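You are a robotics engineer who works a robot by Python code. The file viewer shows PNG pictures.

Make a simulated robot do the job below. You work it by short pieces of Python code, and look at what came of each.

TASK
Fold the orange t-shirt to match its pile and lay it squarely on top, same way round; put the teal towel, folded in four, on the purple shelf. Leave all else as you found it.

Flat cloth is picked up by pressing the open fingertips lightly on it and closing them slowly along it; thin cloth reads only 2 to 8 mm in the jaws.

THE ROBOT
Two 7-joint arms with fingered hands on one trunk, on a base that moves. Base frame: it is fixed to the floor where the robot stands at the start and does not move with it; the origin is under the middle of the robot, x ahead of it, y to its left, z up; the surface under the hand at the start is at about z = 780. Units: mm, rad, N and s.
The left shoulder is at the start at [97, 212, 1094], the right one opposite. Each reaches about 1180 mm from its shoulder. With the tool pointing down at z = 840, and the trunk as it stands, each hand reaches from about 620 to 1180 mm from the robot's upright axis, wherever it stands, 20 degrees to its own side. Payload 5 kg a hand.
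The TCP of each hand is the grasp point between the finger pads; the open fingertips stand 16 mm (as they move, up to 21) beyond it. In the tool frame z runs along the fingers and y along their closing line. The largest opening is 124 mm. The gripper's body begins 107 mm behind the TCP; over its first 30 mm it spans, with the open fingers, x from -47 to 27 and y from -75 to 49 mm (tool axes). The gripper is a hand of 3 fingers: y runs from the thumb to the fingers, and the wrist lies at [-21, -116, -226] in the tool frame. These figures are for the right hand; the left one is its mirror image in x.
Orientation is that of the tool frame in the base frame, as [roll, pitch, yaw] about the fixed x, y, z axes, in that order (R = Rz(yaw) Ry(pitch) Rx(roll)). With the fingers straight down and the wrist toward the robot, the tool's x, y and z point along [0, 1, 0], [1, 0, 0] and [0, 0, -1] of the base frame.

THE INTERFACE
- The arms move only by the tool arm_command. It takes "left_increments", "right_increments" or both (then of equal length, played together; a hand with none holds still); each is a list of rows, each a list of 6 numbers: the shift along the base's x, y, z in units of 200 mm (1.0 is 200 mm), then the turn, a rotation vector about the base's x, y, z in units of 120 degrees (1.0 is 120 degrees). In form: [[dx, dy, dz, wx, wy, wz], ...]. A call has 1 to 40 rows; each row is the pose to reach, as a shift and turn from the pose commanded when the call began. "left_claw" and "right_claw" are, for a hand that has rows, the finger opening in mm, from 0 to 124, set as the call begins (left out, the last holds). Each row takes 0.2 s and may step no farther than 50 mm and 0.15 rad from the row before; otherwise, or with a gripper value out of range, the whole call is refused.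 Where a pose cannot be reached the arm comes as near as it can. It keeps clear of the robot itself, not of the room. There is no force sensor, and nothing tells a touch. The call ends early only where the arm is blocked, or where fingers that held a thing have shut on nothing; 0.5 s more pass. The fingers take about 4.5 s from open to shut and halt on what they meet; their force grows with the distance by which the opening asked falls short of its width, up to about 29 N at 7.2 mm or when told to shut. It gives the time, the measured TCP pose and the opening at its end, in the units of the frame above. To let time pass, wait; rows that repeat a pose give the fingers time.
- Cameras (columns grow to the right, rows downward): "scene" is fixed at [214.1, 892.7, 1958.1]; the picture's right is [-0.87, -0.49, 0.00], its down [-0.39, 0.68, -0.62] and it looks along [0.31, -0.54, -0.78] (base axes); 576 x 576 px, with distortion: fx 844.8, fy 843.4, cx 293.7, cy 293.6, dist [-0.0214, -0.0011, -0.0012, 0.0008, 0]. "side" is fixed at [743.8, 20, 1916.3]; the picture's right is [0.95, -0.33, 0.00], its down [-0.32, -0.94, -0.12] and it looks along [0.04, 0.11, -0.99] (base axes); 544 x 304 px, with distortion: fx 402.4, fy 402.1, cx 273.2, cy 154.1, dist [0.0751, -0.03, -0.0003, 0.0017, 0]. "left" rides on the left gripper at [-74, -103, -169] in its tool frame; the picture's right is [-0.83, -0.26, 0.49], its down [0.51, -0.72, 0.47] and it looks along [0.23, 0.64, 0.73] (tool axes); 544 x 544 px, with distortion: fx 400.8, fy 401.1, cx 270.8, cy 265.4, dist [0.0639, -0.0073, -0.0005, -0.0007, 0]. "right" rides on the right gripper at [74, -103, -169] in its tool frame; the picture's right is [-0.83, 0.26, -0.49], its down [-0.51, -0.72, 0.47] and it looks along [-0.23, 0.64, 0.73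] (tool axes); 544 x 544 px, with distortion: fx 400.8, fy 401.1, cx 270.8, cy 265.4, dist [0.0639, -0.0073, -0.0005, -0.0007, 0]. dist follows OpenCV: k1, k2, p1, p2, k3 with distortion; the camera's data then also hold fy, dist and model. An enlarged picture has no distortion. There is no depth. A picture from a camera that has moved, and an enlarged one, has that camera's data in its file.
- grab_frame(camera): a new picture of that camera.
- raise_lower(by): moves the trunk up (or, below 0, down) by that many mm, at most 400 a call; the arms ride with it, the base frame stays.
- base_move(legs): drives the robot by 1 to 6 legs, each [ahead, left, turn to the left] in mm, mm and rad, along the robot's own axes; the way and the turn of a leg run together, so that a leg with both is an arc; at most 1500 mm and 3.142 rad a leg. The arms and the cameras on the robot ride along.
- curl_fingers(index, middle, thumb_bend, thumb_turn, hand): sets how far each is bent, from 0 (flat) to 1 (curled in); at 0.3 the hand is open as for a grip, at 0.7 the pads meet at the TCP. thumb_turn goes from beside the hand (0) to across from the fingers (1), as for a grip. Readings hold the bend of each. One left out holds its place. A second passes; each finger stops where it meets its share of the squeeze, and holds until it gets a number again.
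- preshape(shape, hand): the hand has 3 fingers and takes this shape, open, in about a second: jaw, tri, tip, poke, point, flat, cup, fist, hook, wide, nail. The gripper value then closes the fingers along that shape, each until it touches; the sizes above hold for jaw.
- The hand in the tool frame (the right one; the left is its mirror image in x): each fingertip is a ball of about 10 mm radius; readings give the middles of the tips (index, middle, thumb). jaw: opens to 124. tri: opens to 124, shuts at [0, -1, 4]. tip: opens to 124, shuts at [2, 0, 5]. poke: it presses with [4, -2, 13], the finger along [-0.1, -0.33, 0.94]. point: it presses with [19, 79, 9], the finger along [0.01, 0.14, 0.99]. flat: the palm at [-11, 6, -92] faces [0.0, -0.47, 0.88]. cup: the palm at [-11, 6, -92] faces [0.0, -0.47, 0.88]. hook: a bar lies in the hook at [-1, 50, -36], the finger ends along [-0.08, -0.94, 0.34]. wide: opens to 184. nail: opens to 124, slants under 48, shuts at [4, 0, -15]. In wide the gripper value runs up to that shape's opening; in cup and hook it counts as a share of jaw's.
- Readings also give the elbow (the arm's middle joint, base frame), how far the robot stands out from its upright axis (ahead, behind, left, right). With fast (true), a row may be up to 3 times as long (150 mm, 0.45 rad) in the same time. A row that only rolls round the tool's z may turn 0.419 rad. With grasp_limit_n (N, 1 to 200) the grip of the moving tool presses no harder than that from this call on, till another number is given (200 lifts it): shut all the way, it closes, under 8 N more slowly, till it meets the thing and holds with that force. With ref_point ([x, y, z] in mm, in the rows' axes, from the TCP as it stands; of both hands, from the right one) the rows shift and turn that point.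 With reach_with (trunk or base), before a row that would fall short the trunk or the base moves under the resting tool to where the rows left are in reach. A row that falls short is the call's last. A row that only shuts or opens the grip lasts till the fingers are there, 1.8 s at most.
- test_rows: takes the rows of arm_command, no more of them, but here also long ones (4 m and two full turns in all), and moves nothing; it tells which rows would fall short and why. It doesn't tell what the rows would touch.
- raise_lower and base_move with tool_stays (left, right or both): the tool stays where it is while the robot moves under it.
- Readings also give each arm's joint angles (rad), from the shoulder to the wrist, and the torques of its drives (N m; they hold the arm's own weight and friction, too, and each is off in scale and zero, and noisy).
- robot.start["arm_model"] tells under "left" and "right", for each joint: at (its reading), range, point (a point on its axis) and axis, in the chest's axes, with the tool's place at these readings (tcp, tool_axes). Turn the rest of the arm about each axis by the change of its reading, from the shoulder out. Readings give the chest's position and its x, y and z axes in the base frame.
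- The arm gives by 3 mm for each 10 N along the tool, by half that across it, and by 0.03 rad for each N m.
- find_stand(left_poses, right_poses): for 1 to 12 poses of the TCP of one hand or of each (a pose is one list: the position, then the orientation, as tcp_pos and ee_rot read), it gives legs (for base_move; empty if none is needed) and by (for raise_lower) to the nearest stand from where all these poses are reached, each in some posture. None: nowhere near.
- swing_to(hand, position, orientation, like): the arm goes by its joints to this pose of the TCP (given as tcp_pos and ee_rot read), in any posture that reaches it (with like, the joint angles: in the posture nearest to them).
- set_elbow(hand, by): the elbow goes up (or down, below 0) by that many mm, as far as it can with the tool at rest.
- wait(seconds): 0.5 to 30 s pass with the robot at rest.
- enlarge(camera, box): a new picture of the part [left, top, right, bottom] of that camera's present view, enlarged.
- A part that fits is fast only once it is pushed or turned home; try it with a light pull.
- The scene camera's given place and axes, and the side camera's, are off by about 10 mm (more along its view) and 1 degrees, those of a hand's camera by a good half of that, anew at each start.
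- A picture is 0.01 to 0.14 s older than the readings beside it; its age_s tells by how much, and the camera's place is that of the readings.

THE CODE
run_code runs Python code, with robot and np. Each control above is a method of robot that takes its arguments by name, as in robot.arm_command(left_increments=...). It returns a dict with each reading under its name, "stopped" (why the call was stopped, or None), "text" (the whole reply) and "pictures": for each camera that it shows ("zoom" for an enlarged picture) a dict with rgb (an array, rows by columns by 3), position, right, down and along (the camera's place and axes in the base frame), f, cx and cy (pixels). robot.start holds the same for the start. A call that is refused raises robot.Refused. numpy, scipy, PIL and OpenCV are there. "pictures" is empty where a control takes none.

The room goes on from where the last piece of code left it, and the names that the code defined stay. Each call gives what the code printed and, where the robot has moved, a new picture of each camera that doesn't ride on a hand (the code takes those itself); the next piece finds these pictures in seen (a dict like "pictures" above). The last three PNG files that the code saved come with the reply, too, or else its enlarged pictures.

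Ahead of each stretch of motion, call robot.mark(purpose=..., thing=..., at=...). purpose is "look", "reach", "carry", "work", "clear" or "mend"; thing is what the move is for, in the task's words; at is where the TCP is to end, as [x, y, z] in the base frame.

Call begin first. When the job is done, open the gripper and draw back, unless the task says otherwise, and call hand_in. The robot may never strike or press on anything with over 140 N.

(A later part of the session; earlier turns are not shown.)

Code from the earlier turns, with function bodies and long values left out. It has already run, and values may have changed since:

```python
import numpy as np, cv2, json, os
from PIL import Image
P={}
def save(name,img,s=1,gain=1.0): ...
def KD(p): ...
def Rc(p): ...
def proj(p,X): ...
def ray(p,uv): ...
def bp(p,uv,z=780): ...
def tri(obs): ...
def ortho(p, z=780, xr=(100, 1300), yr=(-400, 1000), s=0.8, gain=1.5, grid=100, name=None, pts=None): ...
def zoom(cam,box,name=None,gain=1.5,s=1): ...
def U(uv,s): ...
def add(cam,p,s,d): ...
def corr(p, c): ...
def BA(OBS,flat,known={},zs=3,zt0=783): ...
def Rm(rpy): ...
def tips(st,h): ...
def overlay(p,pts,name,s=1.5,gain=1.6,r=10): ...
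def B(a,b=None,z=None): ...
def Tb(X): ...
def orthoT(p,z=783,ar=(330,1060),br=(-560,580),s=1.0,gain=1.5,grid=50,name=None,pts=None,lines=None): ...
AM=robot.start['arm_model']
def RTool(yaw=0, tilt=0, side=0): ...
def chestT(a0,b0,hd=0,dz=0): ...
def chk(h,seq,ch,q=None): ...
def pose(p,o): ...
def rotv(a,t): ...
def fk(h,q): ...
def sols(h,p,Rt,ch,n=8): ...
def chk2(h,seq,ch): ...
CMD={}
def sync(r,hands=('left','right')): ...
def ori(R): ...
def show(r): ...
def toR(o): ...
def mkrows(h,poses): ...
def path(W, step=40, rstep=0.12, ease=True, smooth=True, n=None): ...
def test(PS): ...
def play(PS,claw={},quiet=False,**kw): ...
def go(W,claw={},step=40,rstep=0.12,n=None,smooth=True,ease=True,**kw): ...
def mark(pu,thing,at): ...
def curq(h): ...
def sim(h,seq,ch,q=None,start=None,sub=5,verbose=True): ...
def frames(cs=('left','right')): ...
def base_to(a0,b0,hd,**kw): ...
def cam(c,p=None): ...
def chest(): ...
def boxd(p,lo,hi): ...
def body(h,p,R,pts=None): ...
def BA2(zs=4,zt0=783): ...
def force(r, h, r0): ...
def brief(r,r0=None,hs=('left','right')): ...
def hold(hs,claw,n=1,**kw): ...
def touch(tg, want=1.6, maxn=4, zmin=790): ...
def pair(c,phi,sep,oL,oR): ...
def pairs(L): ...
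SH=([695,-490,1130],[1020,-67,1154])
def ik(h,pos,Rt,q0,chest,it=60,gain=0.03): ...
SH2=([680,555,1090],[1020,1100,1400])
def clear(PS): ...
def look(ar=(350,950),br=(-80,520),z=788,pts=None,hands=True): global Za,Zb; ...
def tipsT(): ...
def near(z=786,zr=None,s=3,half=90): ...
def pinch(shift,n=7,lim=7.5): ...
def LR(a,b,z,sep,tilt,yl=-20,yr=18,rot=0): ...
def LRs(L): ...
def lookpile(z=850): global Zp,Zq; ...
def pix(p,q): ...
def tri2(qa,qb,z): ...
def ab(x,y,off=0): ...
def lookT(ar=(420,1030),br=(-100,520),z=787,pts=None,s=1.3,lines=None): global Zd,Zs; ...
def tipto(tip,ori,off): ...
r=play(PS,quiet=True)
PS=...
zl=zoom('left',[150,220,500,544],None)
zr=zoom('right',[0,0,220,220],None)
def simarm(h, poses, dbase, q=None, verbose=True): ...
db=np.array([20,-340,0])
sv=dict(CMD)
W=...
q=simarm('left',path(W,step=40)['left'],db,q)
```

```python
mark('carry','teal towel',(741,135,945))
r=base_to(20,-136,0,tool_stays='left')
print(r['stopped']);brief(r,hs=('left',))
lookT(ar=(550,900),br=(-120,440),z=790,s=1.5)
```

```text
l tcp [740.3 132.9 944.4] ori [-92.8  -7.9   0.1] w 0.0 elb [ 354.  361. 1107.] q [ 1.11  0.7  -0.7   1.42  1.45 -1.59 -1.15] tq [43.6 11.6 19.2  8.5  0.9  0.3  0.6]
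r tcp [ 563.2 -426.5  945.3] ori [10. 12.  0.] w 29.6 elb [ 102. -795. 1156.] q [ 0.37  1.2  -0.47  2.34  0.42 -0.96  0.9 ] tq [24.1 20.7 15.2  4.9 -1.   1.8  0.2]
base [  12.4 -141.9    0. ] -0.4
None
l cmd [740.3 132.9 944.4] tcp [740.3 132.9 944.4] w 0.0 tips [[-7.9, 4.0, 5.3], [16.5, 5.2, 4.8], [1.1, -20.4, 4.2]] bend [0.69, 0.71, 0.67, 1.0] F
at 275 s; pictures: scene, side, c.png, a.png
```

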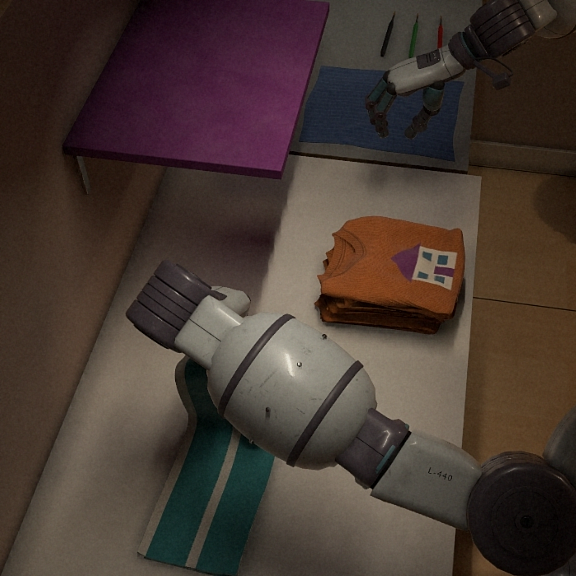

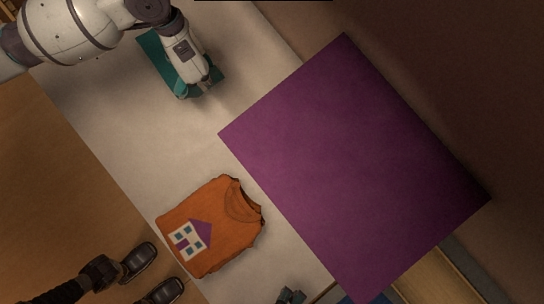

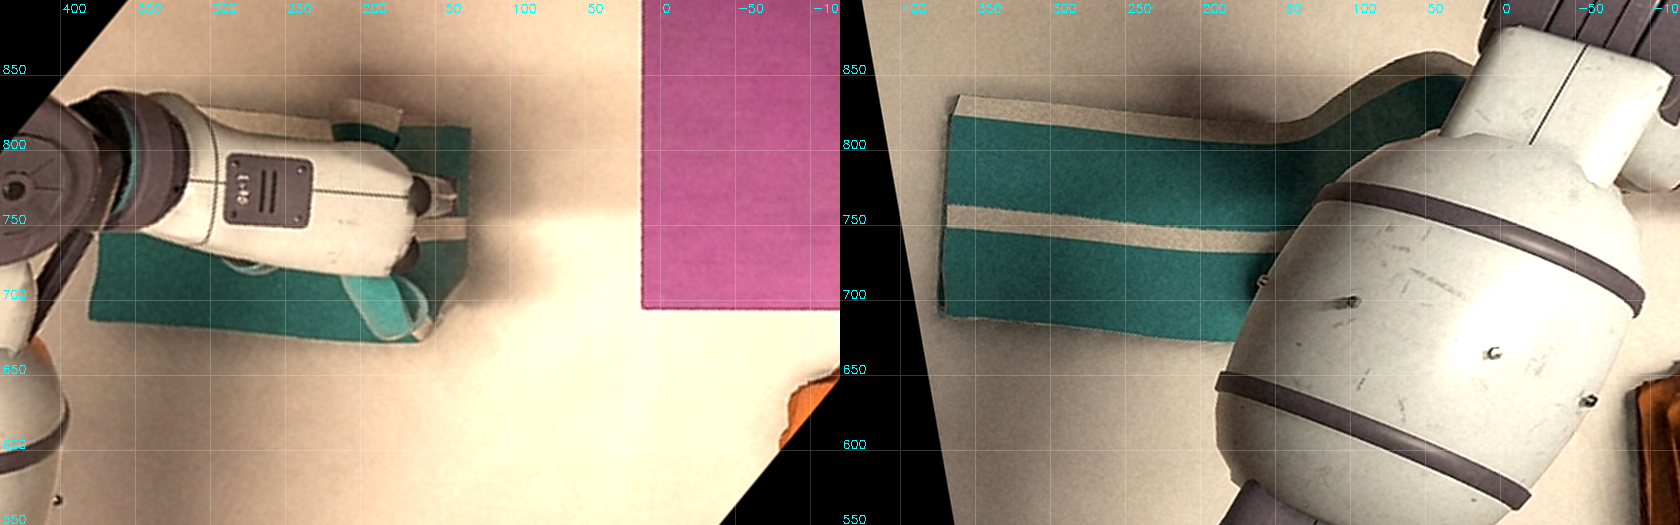

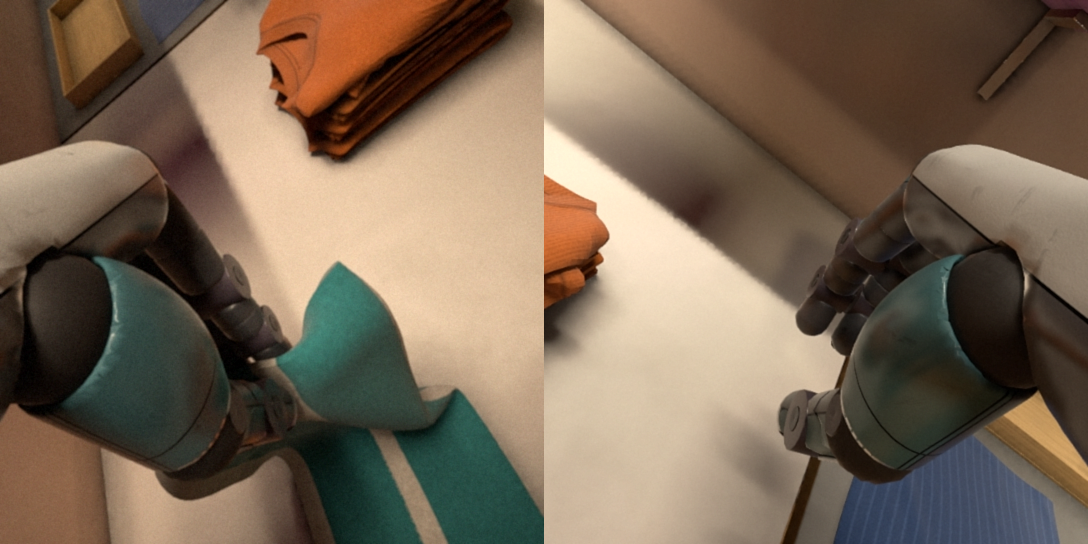

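```python
W={'left':[((748,220,908),(-93,-4)),((756,305,845),(-94,2))]}
PS=path(W,step=22);clear(PS)
print(robot.test_rows(left_increments=mkrows('left',PS['left']))['text'][:100])
mark('work','teal towel',(756,305,845))
r=play(PS)
lookT(ar=(600,900),br=(60,460),z=795,s=2)
zoom('left',[120,150,514,544],'b.png',gain=1.7)
```

```text
left rows 12 ikerr 0 margin 0.42 shelf 153 @ 0 shelf2 55 wall 154 elb [ 349.  377. 1120.]
arms apart 491 @ 0
every row is in reach
left fingertips at the last pose, as now bent (base frame): [[599.0, 540.0, 84
l tcp [756.  304.2 845.3] ori [-93.8   1.8   0.1] w 0.0 elb [ 347.  367. 1106.] q [ 1.09  0.71 -0.6   0.91  1.57 -1.62 -1.7 ] tq [44.1 17.8 14.8  9.5  1.  -0.2  0.7]
r tcp [ 563.5 -426.7  945.3] ori [10. 12.  0.] w 29.6 elb [ 102. -795. 1156.] q [ 0.37  1.2  -0.47  2.34  0.42 -0.96  0.9 ] tq [23.3 20.1 14.8  4.8 -0.9  1.5  0.2]
at 278 s; pictures: scene, side, c.png, a.png, b.png
```

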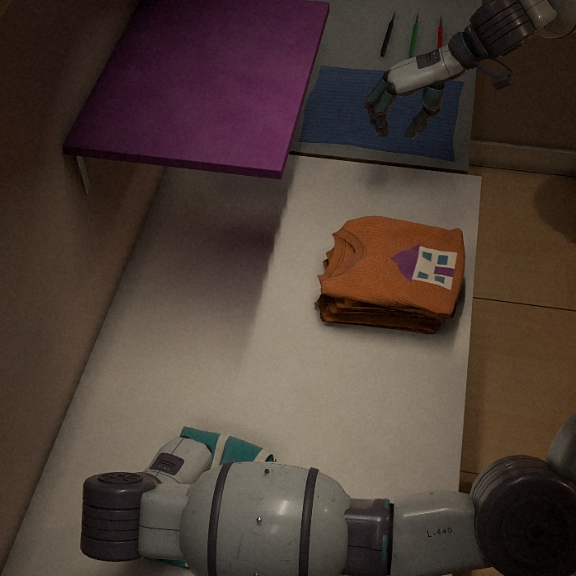

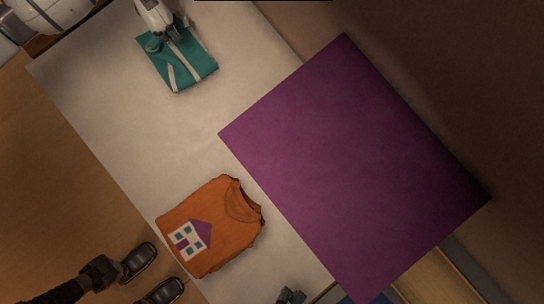

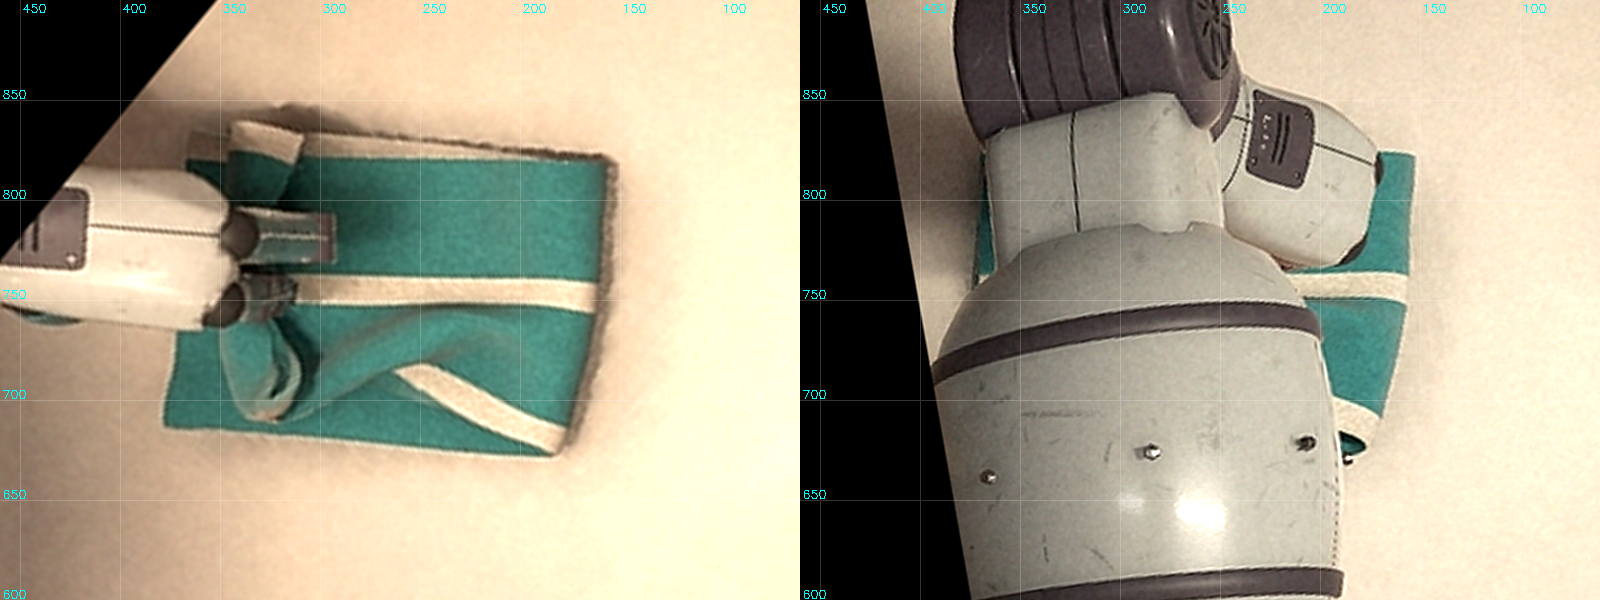

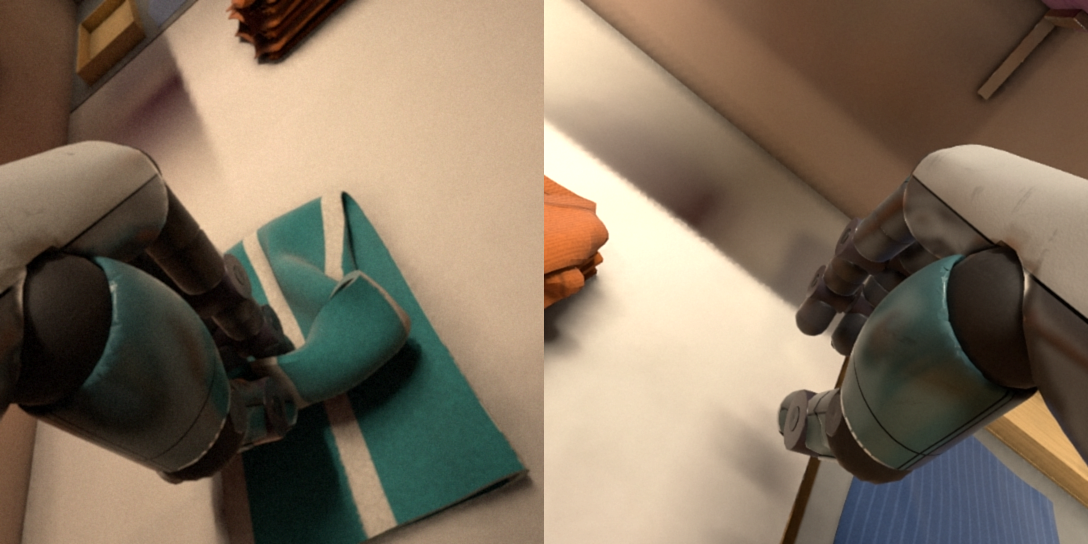

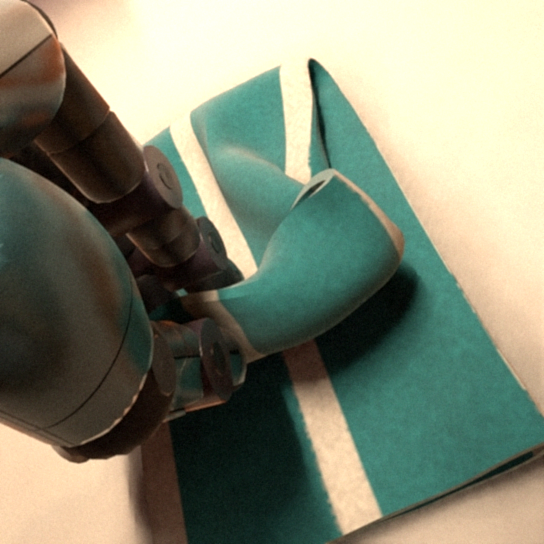

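```python
W={'left':[((753,326,818),(-94,14))]}
PS=path(W,step=10,rstep=0.06);clear(PS)
mark('work','teal towel',(753,326,818))
r=play(PS)
lookT(ar=(600,900),br=(60,460),z=795,s=2)
zoom('left',[120,150,514,544],'b.png',gain=1.7)
```

```text
left rows 5 ikerr 0 margin 0.29 shelf 365 @ 0 shelf2 27 wall 154 elb [ 386.  337. 1122.]
arms apart 623 @ 4
l tcp [753.1 325.4 818.4] ori [-94.   13.8   0. ] w 0.0 elb [ 385.  336. 1119.] q [ 1.18  0.63 -0.56  0.52  1.65 -1.73 -1.96] tq [45.9 16.   9.6  9.9  1.1 -0.6  0.7]
r tcp [ 563.5 -426.7  945.2] ori [10. 12.  0.] w 29.6 elb [ 102. -795. 1156.] q [ 0.37  1.2  -0.47  2.34  0.42 -0.96  0.9 ] tq [22.1 21.6 14.9  3.5 -0.9  1.6  0.2]
at 279 s; pictures: scene, side, c.png, a.png, b.png
```

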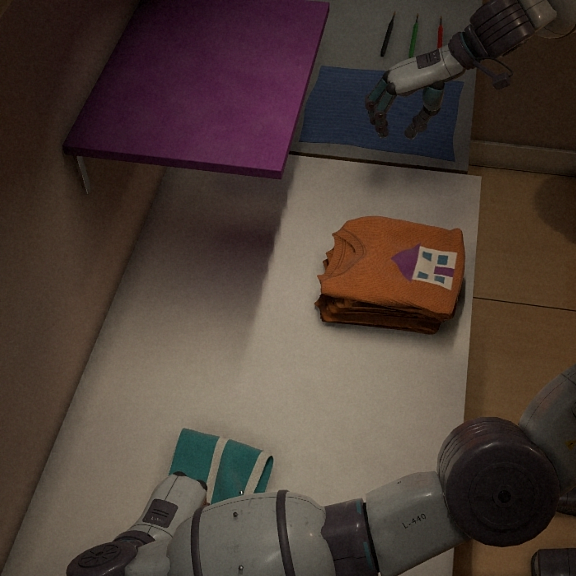

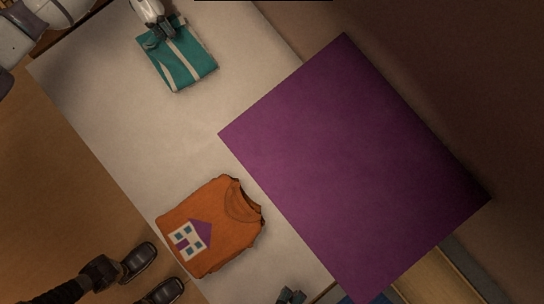

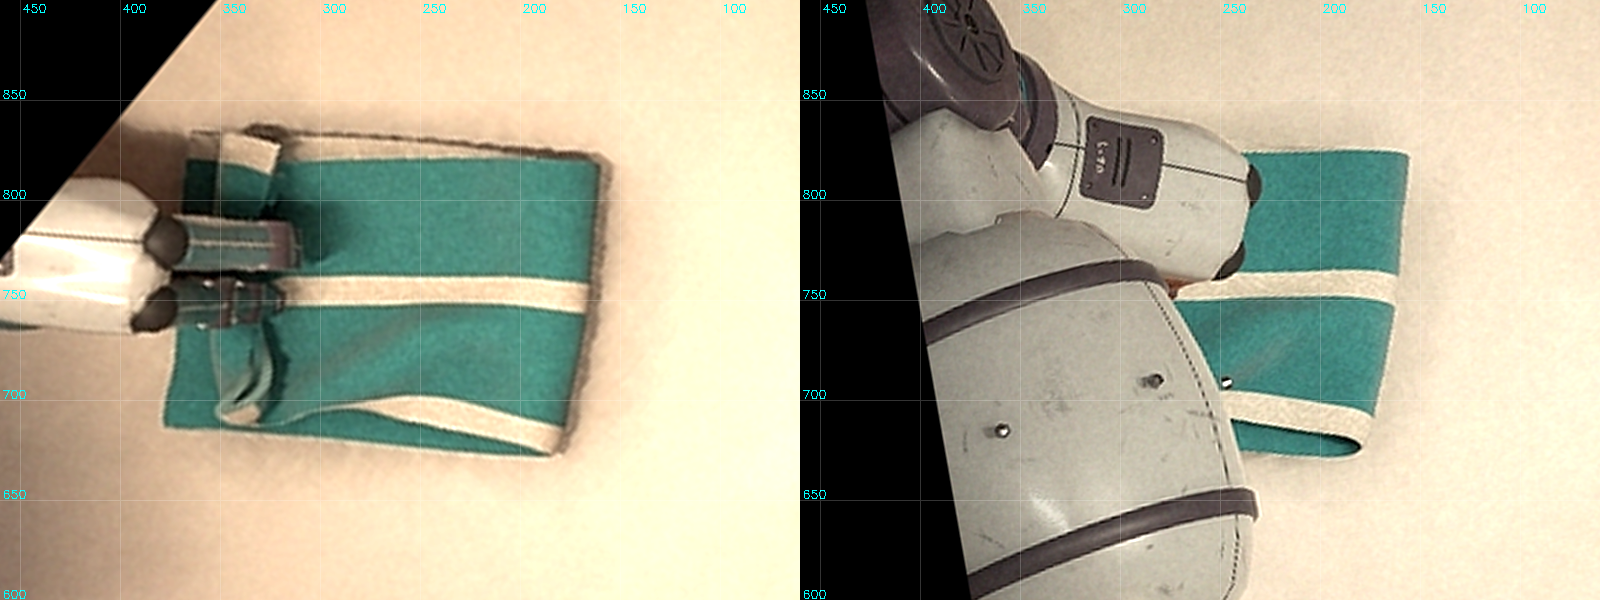

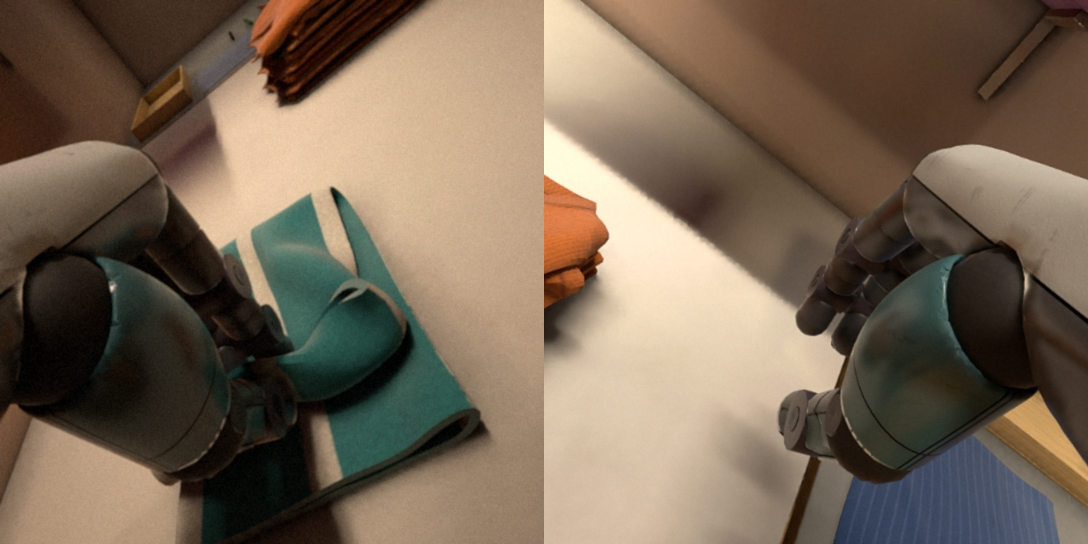

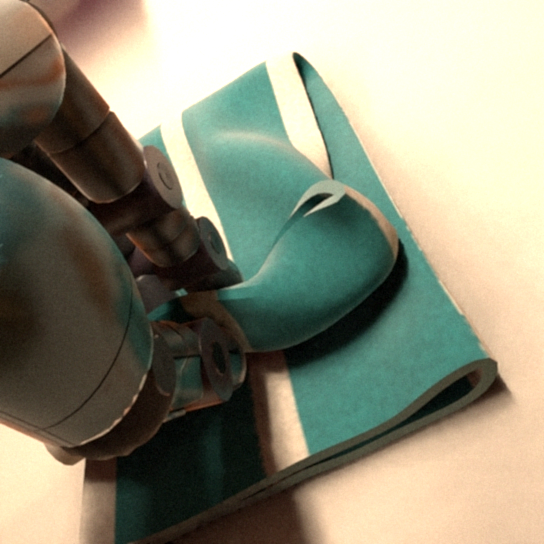

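```python
W={'left':[((754,336,822),(-94,4)),((755,350,832),(-94,-8))]}
PS=path(W,n=8);clear(PS)
mark('clear','teal towel',(755,350,832))
r=play(PS,{'left':64})
lookT(ar=(600,900),br=(60,460),z=795,s=2)
zoom('left',[120,150,514,544],'b.png',gain=1.7)
```

```text
left rows 8 ikerr 0 margin 0.29 shelf 388 @ 7 shelf2 25 wall 155 elb [ 345.  382. 1123.]
arms apart 625 @ 0
l tcp [754.5 350.2 831.9] ori [-94.2  -8.    0.2] w 63.6 elb [ 344.  380. 1118.] q [ 1.11  0.75 -0.68  0.92  1.47 -1.58 -1.71] tq [44.1 18.  15.3  8.4  0.8 -0.2  0.7]
r tcp [ 563.3 -426.7  945.3] ori [10. 12.  0.] w 29.6 elb [ 102. -795. 1156.] q [ 0.37  1.2  -0.47  2.34  0.42 -0.96  0.9 ] tq [22.  19.6 14.6  3.4 -0.8  1.6  0.2]
at 281 s; pictures: scene, side, c.png, a.png, b.png
```

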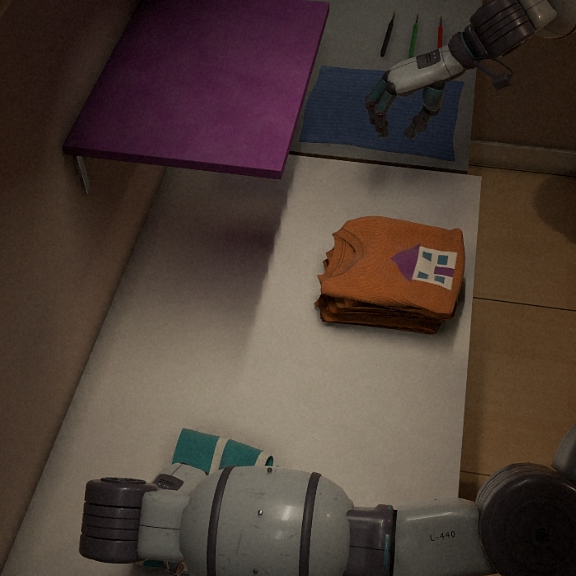

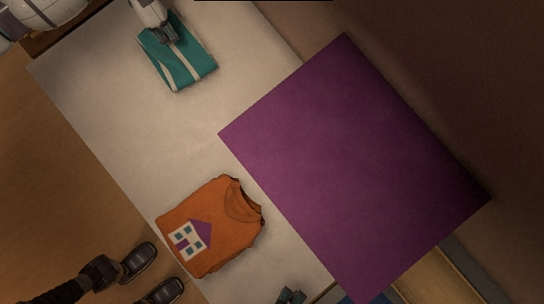

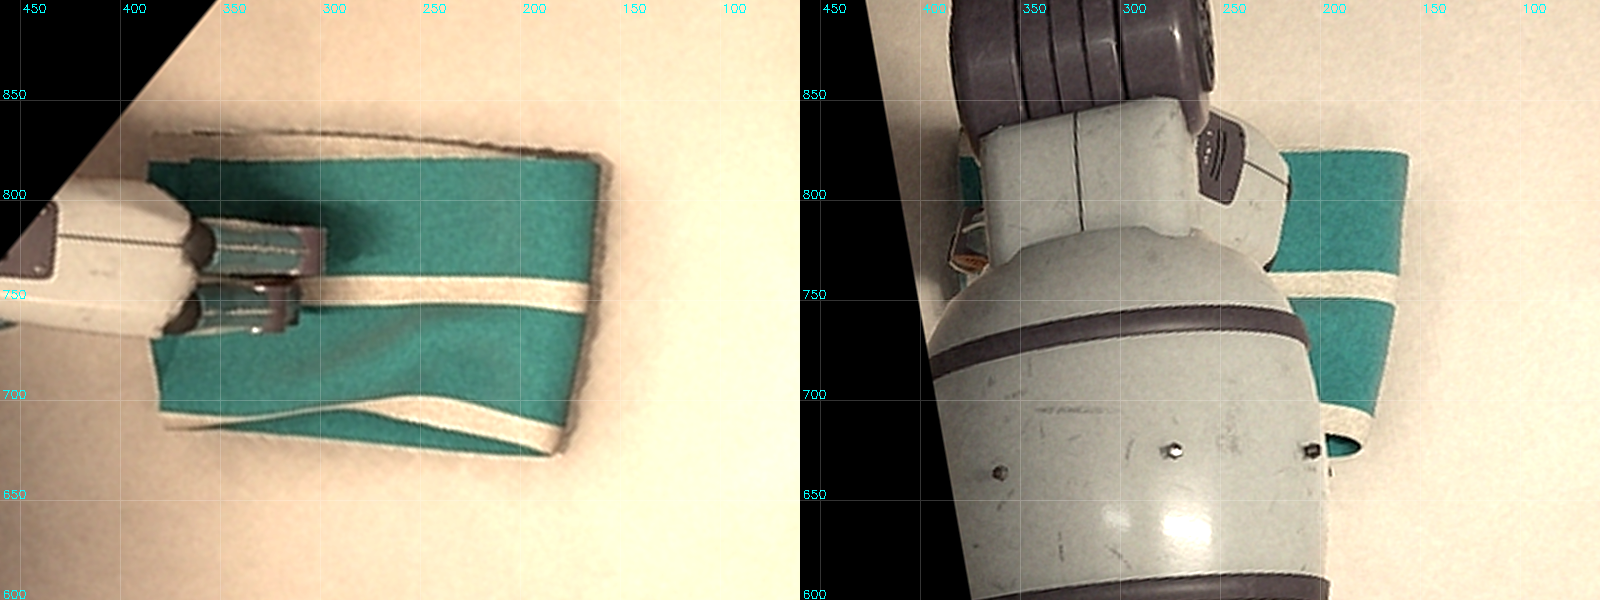

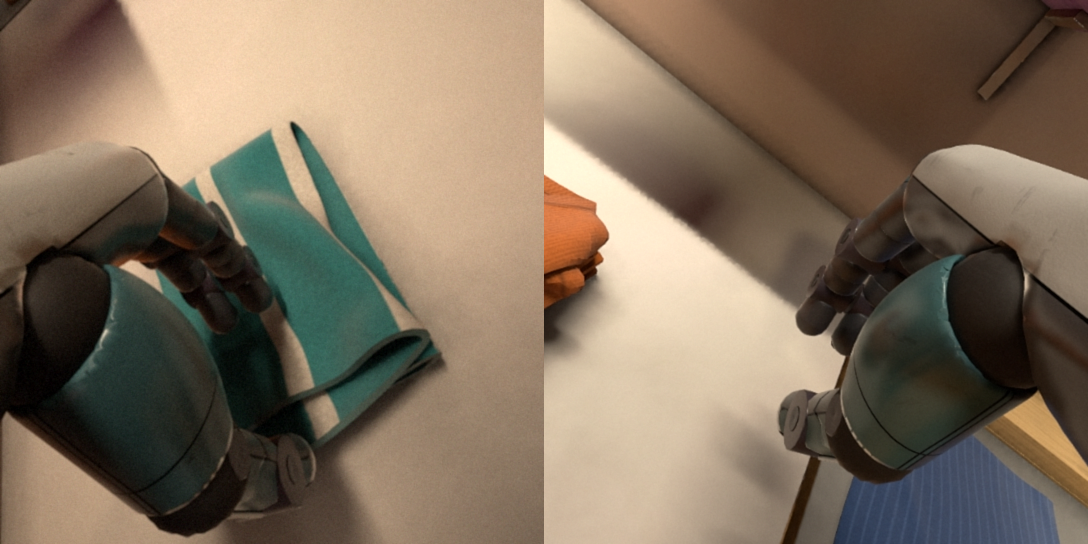

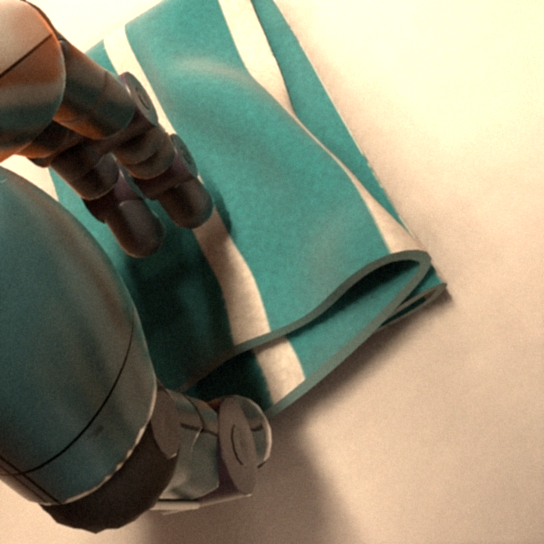

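```python
W={'left':[((755,345,852),(-94,-8)),((753,260,862),(-94,-8)),((750,192,842),(-95,-9))]}
PS=path(W,step=26);clear(PS)
mark('reach','teal towel',(750,192,842))
r=play(PS)
lookT(ar=(600,900),br=(60,460),z=795,s=2);near(z=795)
```

```text
left rows 9 ikerr 0 margin 0.42 shelf 245 @ 8 shelf2 50 wall 158 elb [ 345.  362. 1098.]
arms apart 538 @ 8
l tcp [750.2 191.4 841.9] ori [-95.2  -9.    0.1] w 63.6 elb [ 344.  355. 1087.] q [ 1.06  0.69 -0.72  1.22  1.41 -1.52 -1.4 ] tq [44.  14.5 18.1  8.9  0.8  0.   0.7]
r tcp [ 563.6 -426.7  945.4] ori [10. 12.  0.] w 29.6 elb [ 102. -795. 1156.] q [ 0.37  1.2  -0.47  2.34  0.42 -0.96  0.9 ] tq [22.  21.6 14.3  4.4 -0.8  1.7  0. ]
at 283 s; pictures: scene, side, c.png, a.png, b.png
```

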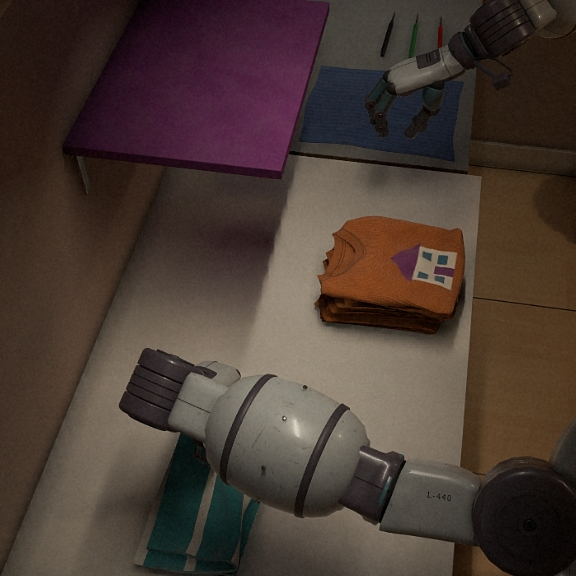

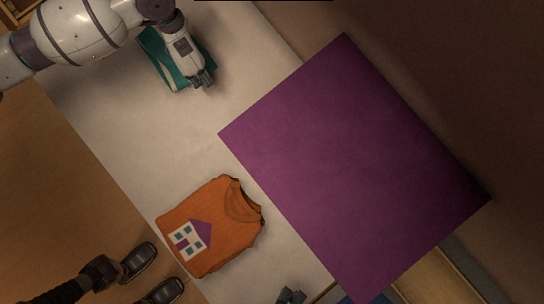

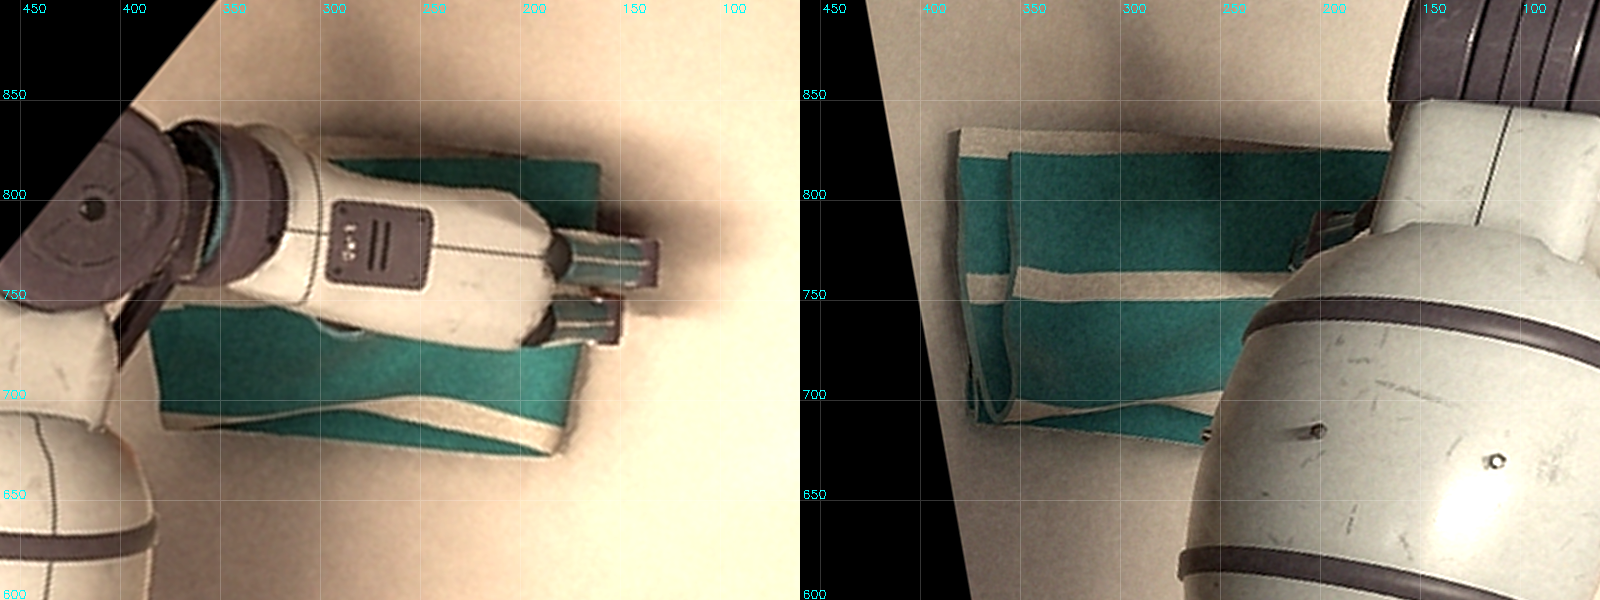

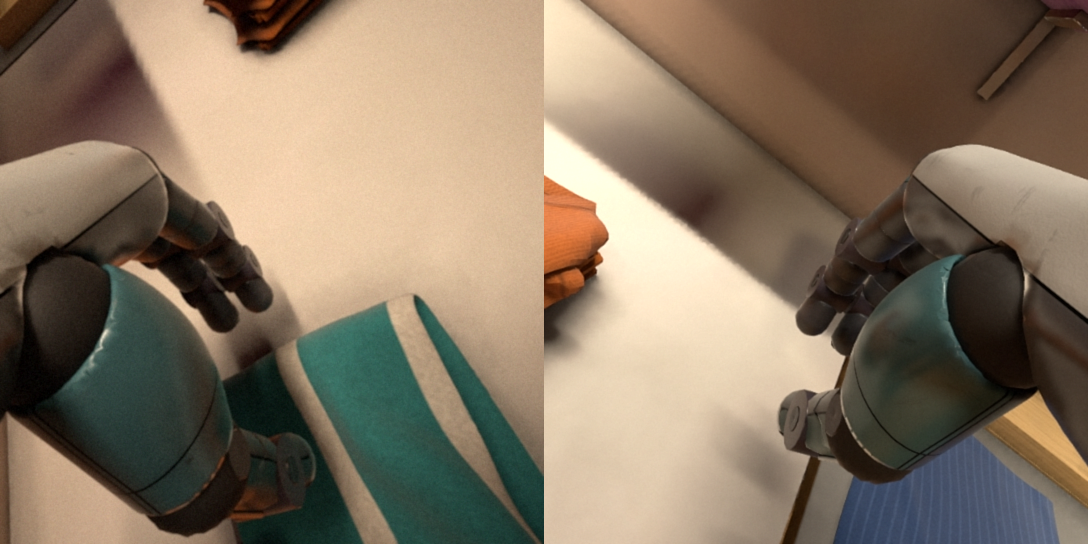

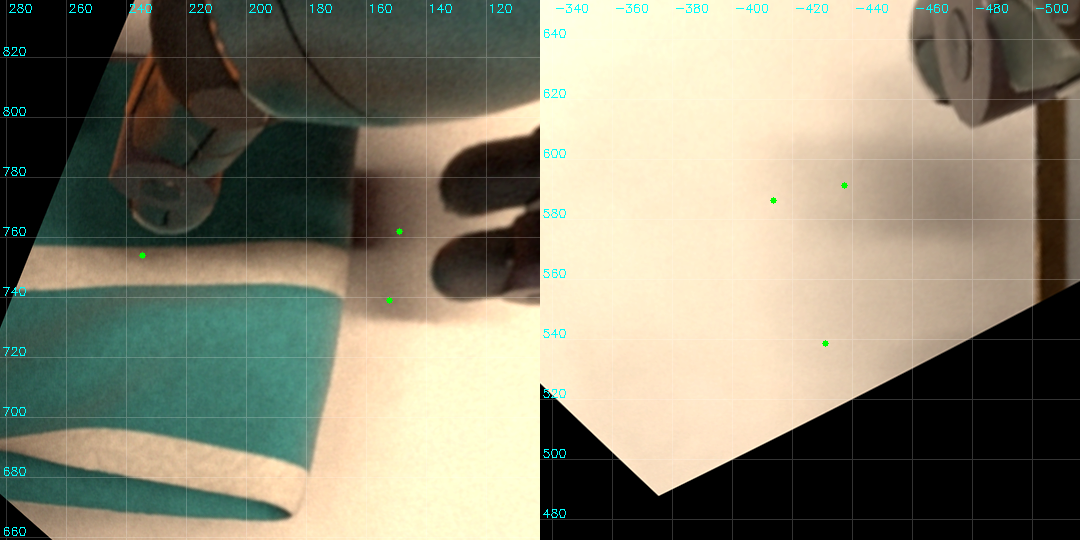

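```python
mark('reach','teal towel',(746,189,798))
go({'left':[((746,189,812),(-95,-9))]},step=13,quiet=True)
r=touch({'left':((746,189,798.5),(-95,-9))},want=2.0,zmin=788)
brief(r,hs=('left',));print(Tb(tips(r,'left')))
frames();zoom('left',[150,220,450,520],'a.png',gain=1.8)
```

```text
{'left': (np.float64(798.5), np.float64(799.0))}
{'left': (np.float64(796.5), np.float64(797.9))}
{'left': (np.float64(795.9), np.float64(797.8))}
l cmd [746.  189.  795.9] tcp [746.  188.8 797.8] w 64.6 tips [[-7.6, 41.2, 5.2], [15.5, 42.3, 4.7], [-0.5, -42.5, 4.8]] bend [0.5, 0.5, 0.51, 1.0] F 
[[734.982 149.754 786.223]
 [757.89  146.568 786.592]
 [749.273 231.429 799.686]]
at 286 s; pictures: scene, side, a.png
```

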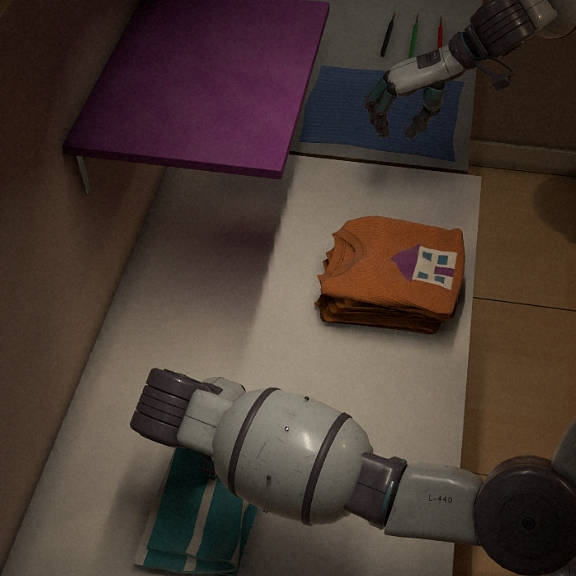

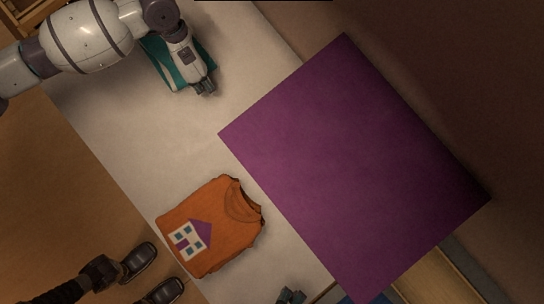

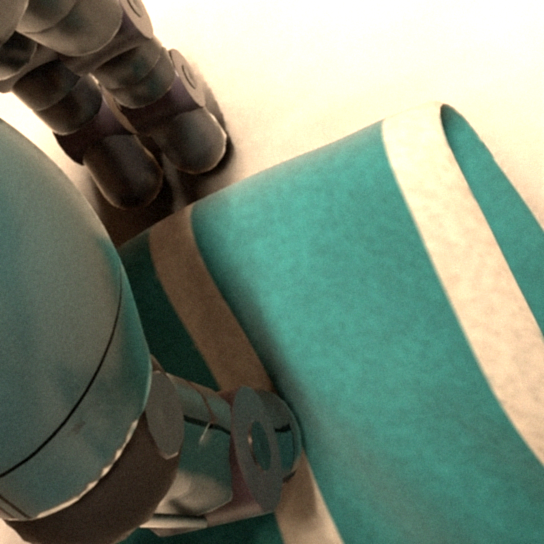

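```python
n=15
PS={'left':[(np.array([746+1.4*u,189+16*u,795.9-2.2*u]),RTool(-95,-9-10*u**1.3)) for u in np.arange(1,n+1)/n]}
mark('work','teal towel',(747,205,794))
r=play(PS,{'left':0},quiet=True,grasp_limit_n=7.5)
brief(r,hs=('left',));print(Tb(tips(r,'left')))
frames();zoom('left',[150,220,450,520],'a.png',gain=1.8)
```

```text
l cmd [747.4 205.  793.7] tcp [747.7 204.4 795.2] w 3.1 tips [[-8.0, 3.5, 5.2], [15.1, 3.9, 6.7], [1.7, -27.2, 4.9]] bend [0.7, 0.71, 0.6, 1.0] F 
[[739.592 203.495 789.117]
 [762.619 201.604 787.638]
 [751.731 231.457 799.482]]
at 290 s; pictures: scene, side, a.png
```

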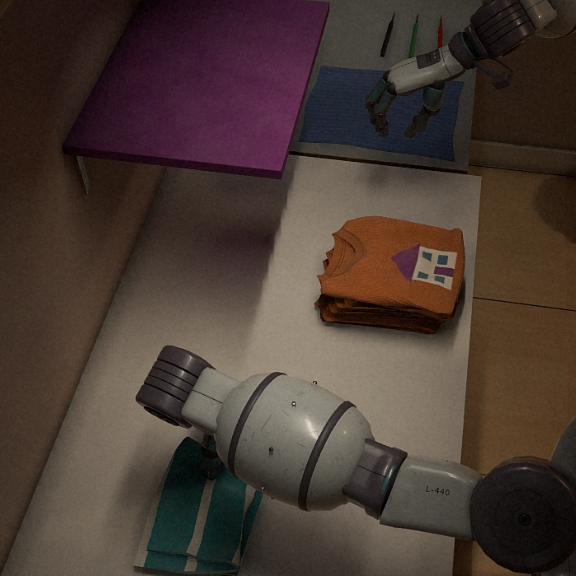

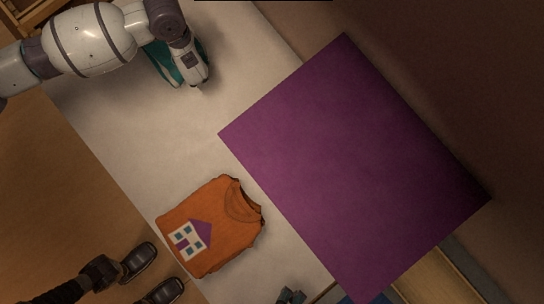

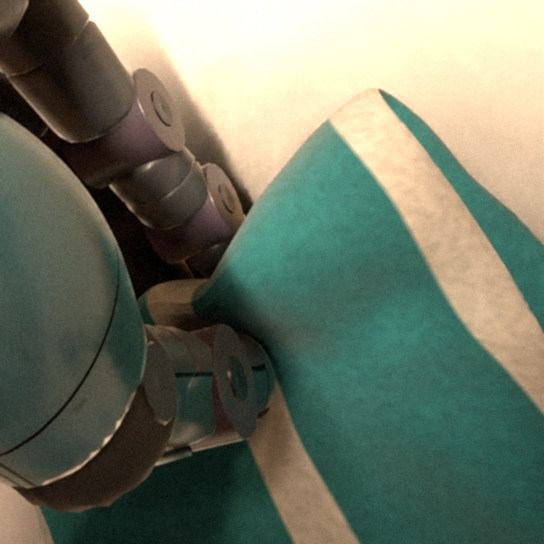

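```python
W={'left':[((747,190,860),(-95,-16)),((752,150,950),(-93,-12)),((765,125,1040),(-92,-8))]}
PS=path(W,step=[16,24,28]);clear(PS)
mark('carry','teal towel',(765,125,1040))
r=play(PS);brief(r,hs=('left',))
frames(('left','right','scene','side'))
zoom('scene',[60,220,320,480],'a.png',gain=1.8);zoom('left',[100,130,514,544],'b.png',gain=1.7)
```

```text
left rows 15 ikerr 0 margin 0.37 shelf 121 @ 14 shelf2 197 wall 151 elb [ 390.  363. 1167.]
arms apart 493 @ 12
l tcp [ 765.5  124.6 1040.2] ori [-92.1  -8.1   0. ] w 1.4 elb [ 392.  349. 1146.] q [ 1.25  0.67 -0.68  1.4   1.47 -1.7  -1.08] tq [48.   8.4 18.9  7.7  0.8  0.4  0.7]
r tcp [ 563.4 -426.7  945.1] ori [10. 12.  0.] w 29.6 elb [ 102. -795. 1156.] q [ 0.37  1.2  -0.47  2.34  0.42 -0.96  0.9 ] tq [22.7 21.4 14.5  4.7 -0.9  1.6  0.2]
l cmd [ 765.  125. 1040.] tcp [ 765.5  124.6 1040.2] w 1.4 tips [[-8.3, 2.5, 4.6], [15.4, 4.4, 5.7], [2.0, -26.5, 4.2]] bend [0.7, 0.71, 0.61, 1.0] F
at 294 s; pictures: scene, side, a.png, b.png
```

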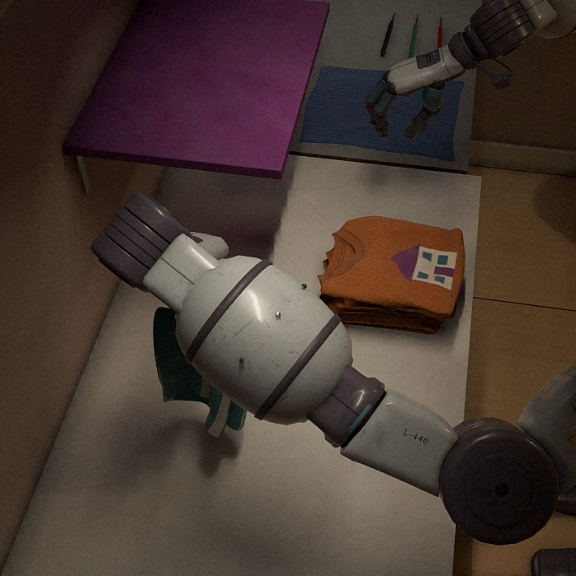

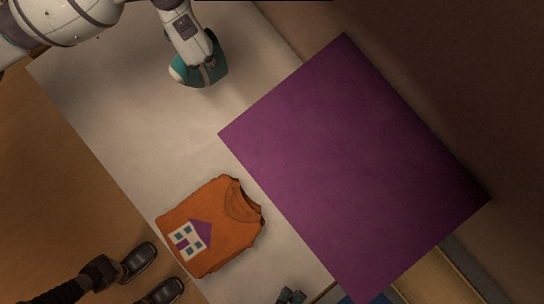

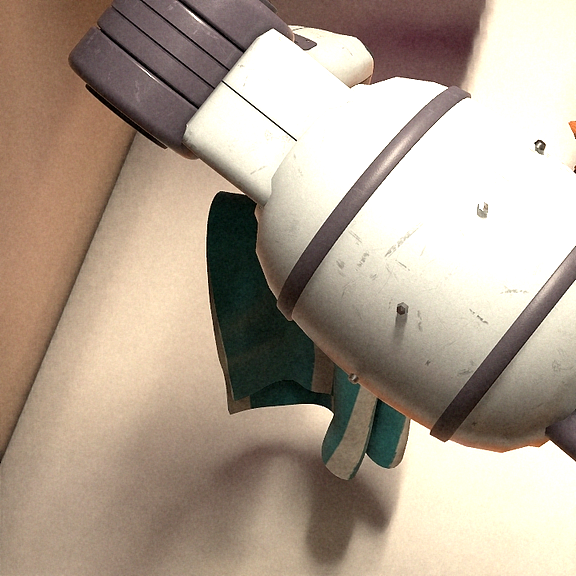

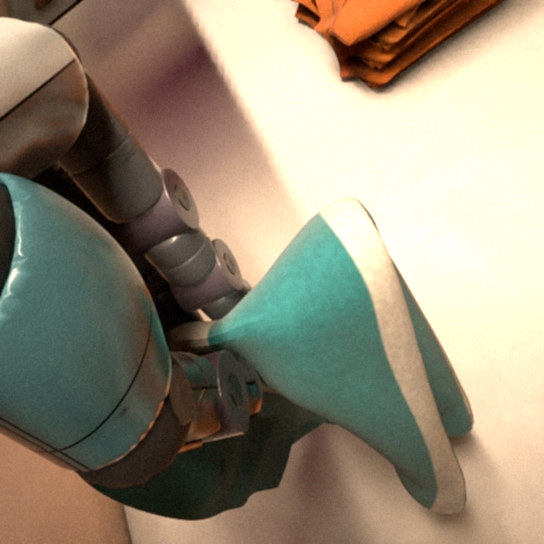

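```python
W={'left':[((790,105,1220),(-91,-4)),((815,50,1345),(-90,0)),((835,-110,1362),(-90,0))]}
PS=path(W,step=34);clear(PS)
print(robot.test_rows(left_increments=mkrows('left',PS['left']))['text'][:300])
W2={'left':W['left']+[((838,-180,1310),(-90,-4)),((838,-270,1235),(-90,-10)),((838,-325,1180),(-90,-14))]}
PS2=path(W2,step=34);clear(PS2)
print(robot.test_rows(left_increments=mkrows('left',PS2['left']))['text'][:300])
```

```text
left rows 17 ikerr 0 margin 0.2 shelf 122 @ 0 shelf2 205 wall 84 elb [ 513.  198. 1385.]
arms apart 469 @ 16
every row is in reach
left fingertips at the last pose, as now bent (base frame): [[815.0, 179.0, 1358.0], [839.0, 185.0, 1356.0], [815.0, 209.0, 1358.0]]
left rows 27 ikerr 0 margin 0.21 shelf 11 @ 26 shelf2 205 wall 81 elb [ 529.   18. 1349.]
arms apart 259 @ 26
every row is in reach
left fingertips at the last pose, as now bent (base frame): [[892.0, -21.0, 1176.0], [915.0, -15.0, 1173.0], [892.0, 8.0, 1183.0]]
at 295 s; pictures: scene, side
```

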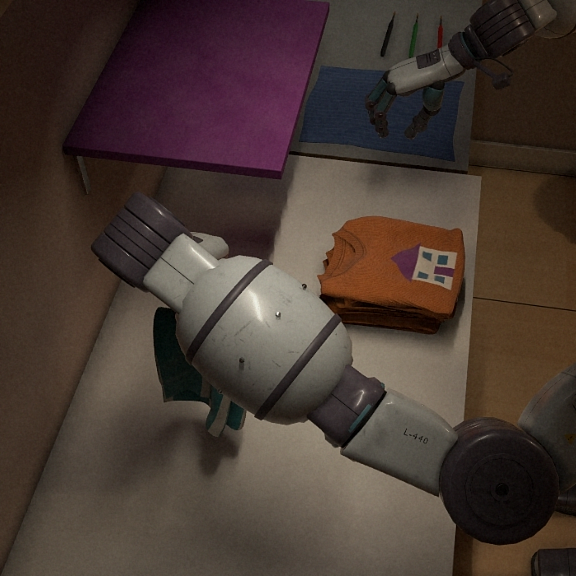

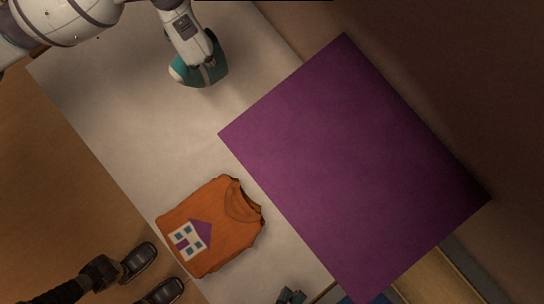

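```python
mark('carry','teal towel',(835,-110,1362))
r=play(PS);brief(r,hs=('left',))
frames(('left','right','scene','side'))
zoom('scene',[0,0,300,300],'a.png',gain=1.6);zoom('left',[100,130,514,544],'b.png',gain=1.7)
Image.fromarray(np.clip(P['right']['rgb']*1.5,0,255).astype(np.uint8)).save('c.png')
```

```text
l tcp [ 835.3 -110.2 1362.4] ori [-90.1  -0.    0.1] w 1.4 elb [ 518.  183. 1363.] q [ 1.84  0.3  -0.88  0.99  1.68 -1.73 -0.8 ] tq [56.2 -1.7 16.4  6.1  0.8  0.8  0.7]
r tcp [ 563.4 -426.5  945.3] ori [10. 12.  0.] w 29.6 elb [ 102. -795. 1156.] q [ 0.37  1.2  -0.47  2.34  0.42 -0.96  0.9 ] tq [21.1 20.1 14.9  5.  -0.8  1.7  0.2]
l cmd [ 835. -110. 1362.] tcp [ 835.3 -110.2 1362.4] w 1.4 tips [[-8.3, 2.5, 4.6], [16.3, 4.9, 6.6], [2.0, -26.5, 4.2]] bend [0.7, 0.71, 0.61, 1.0] F
at 299 s; pictures: scene, side, a.png, b.png, c.png
```

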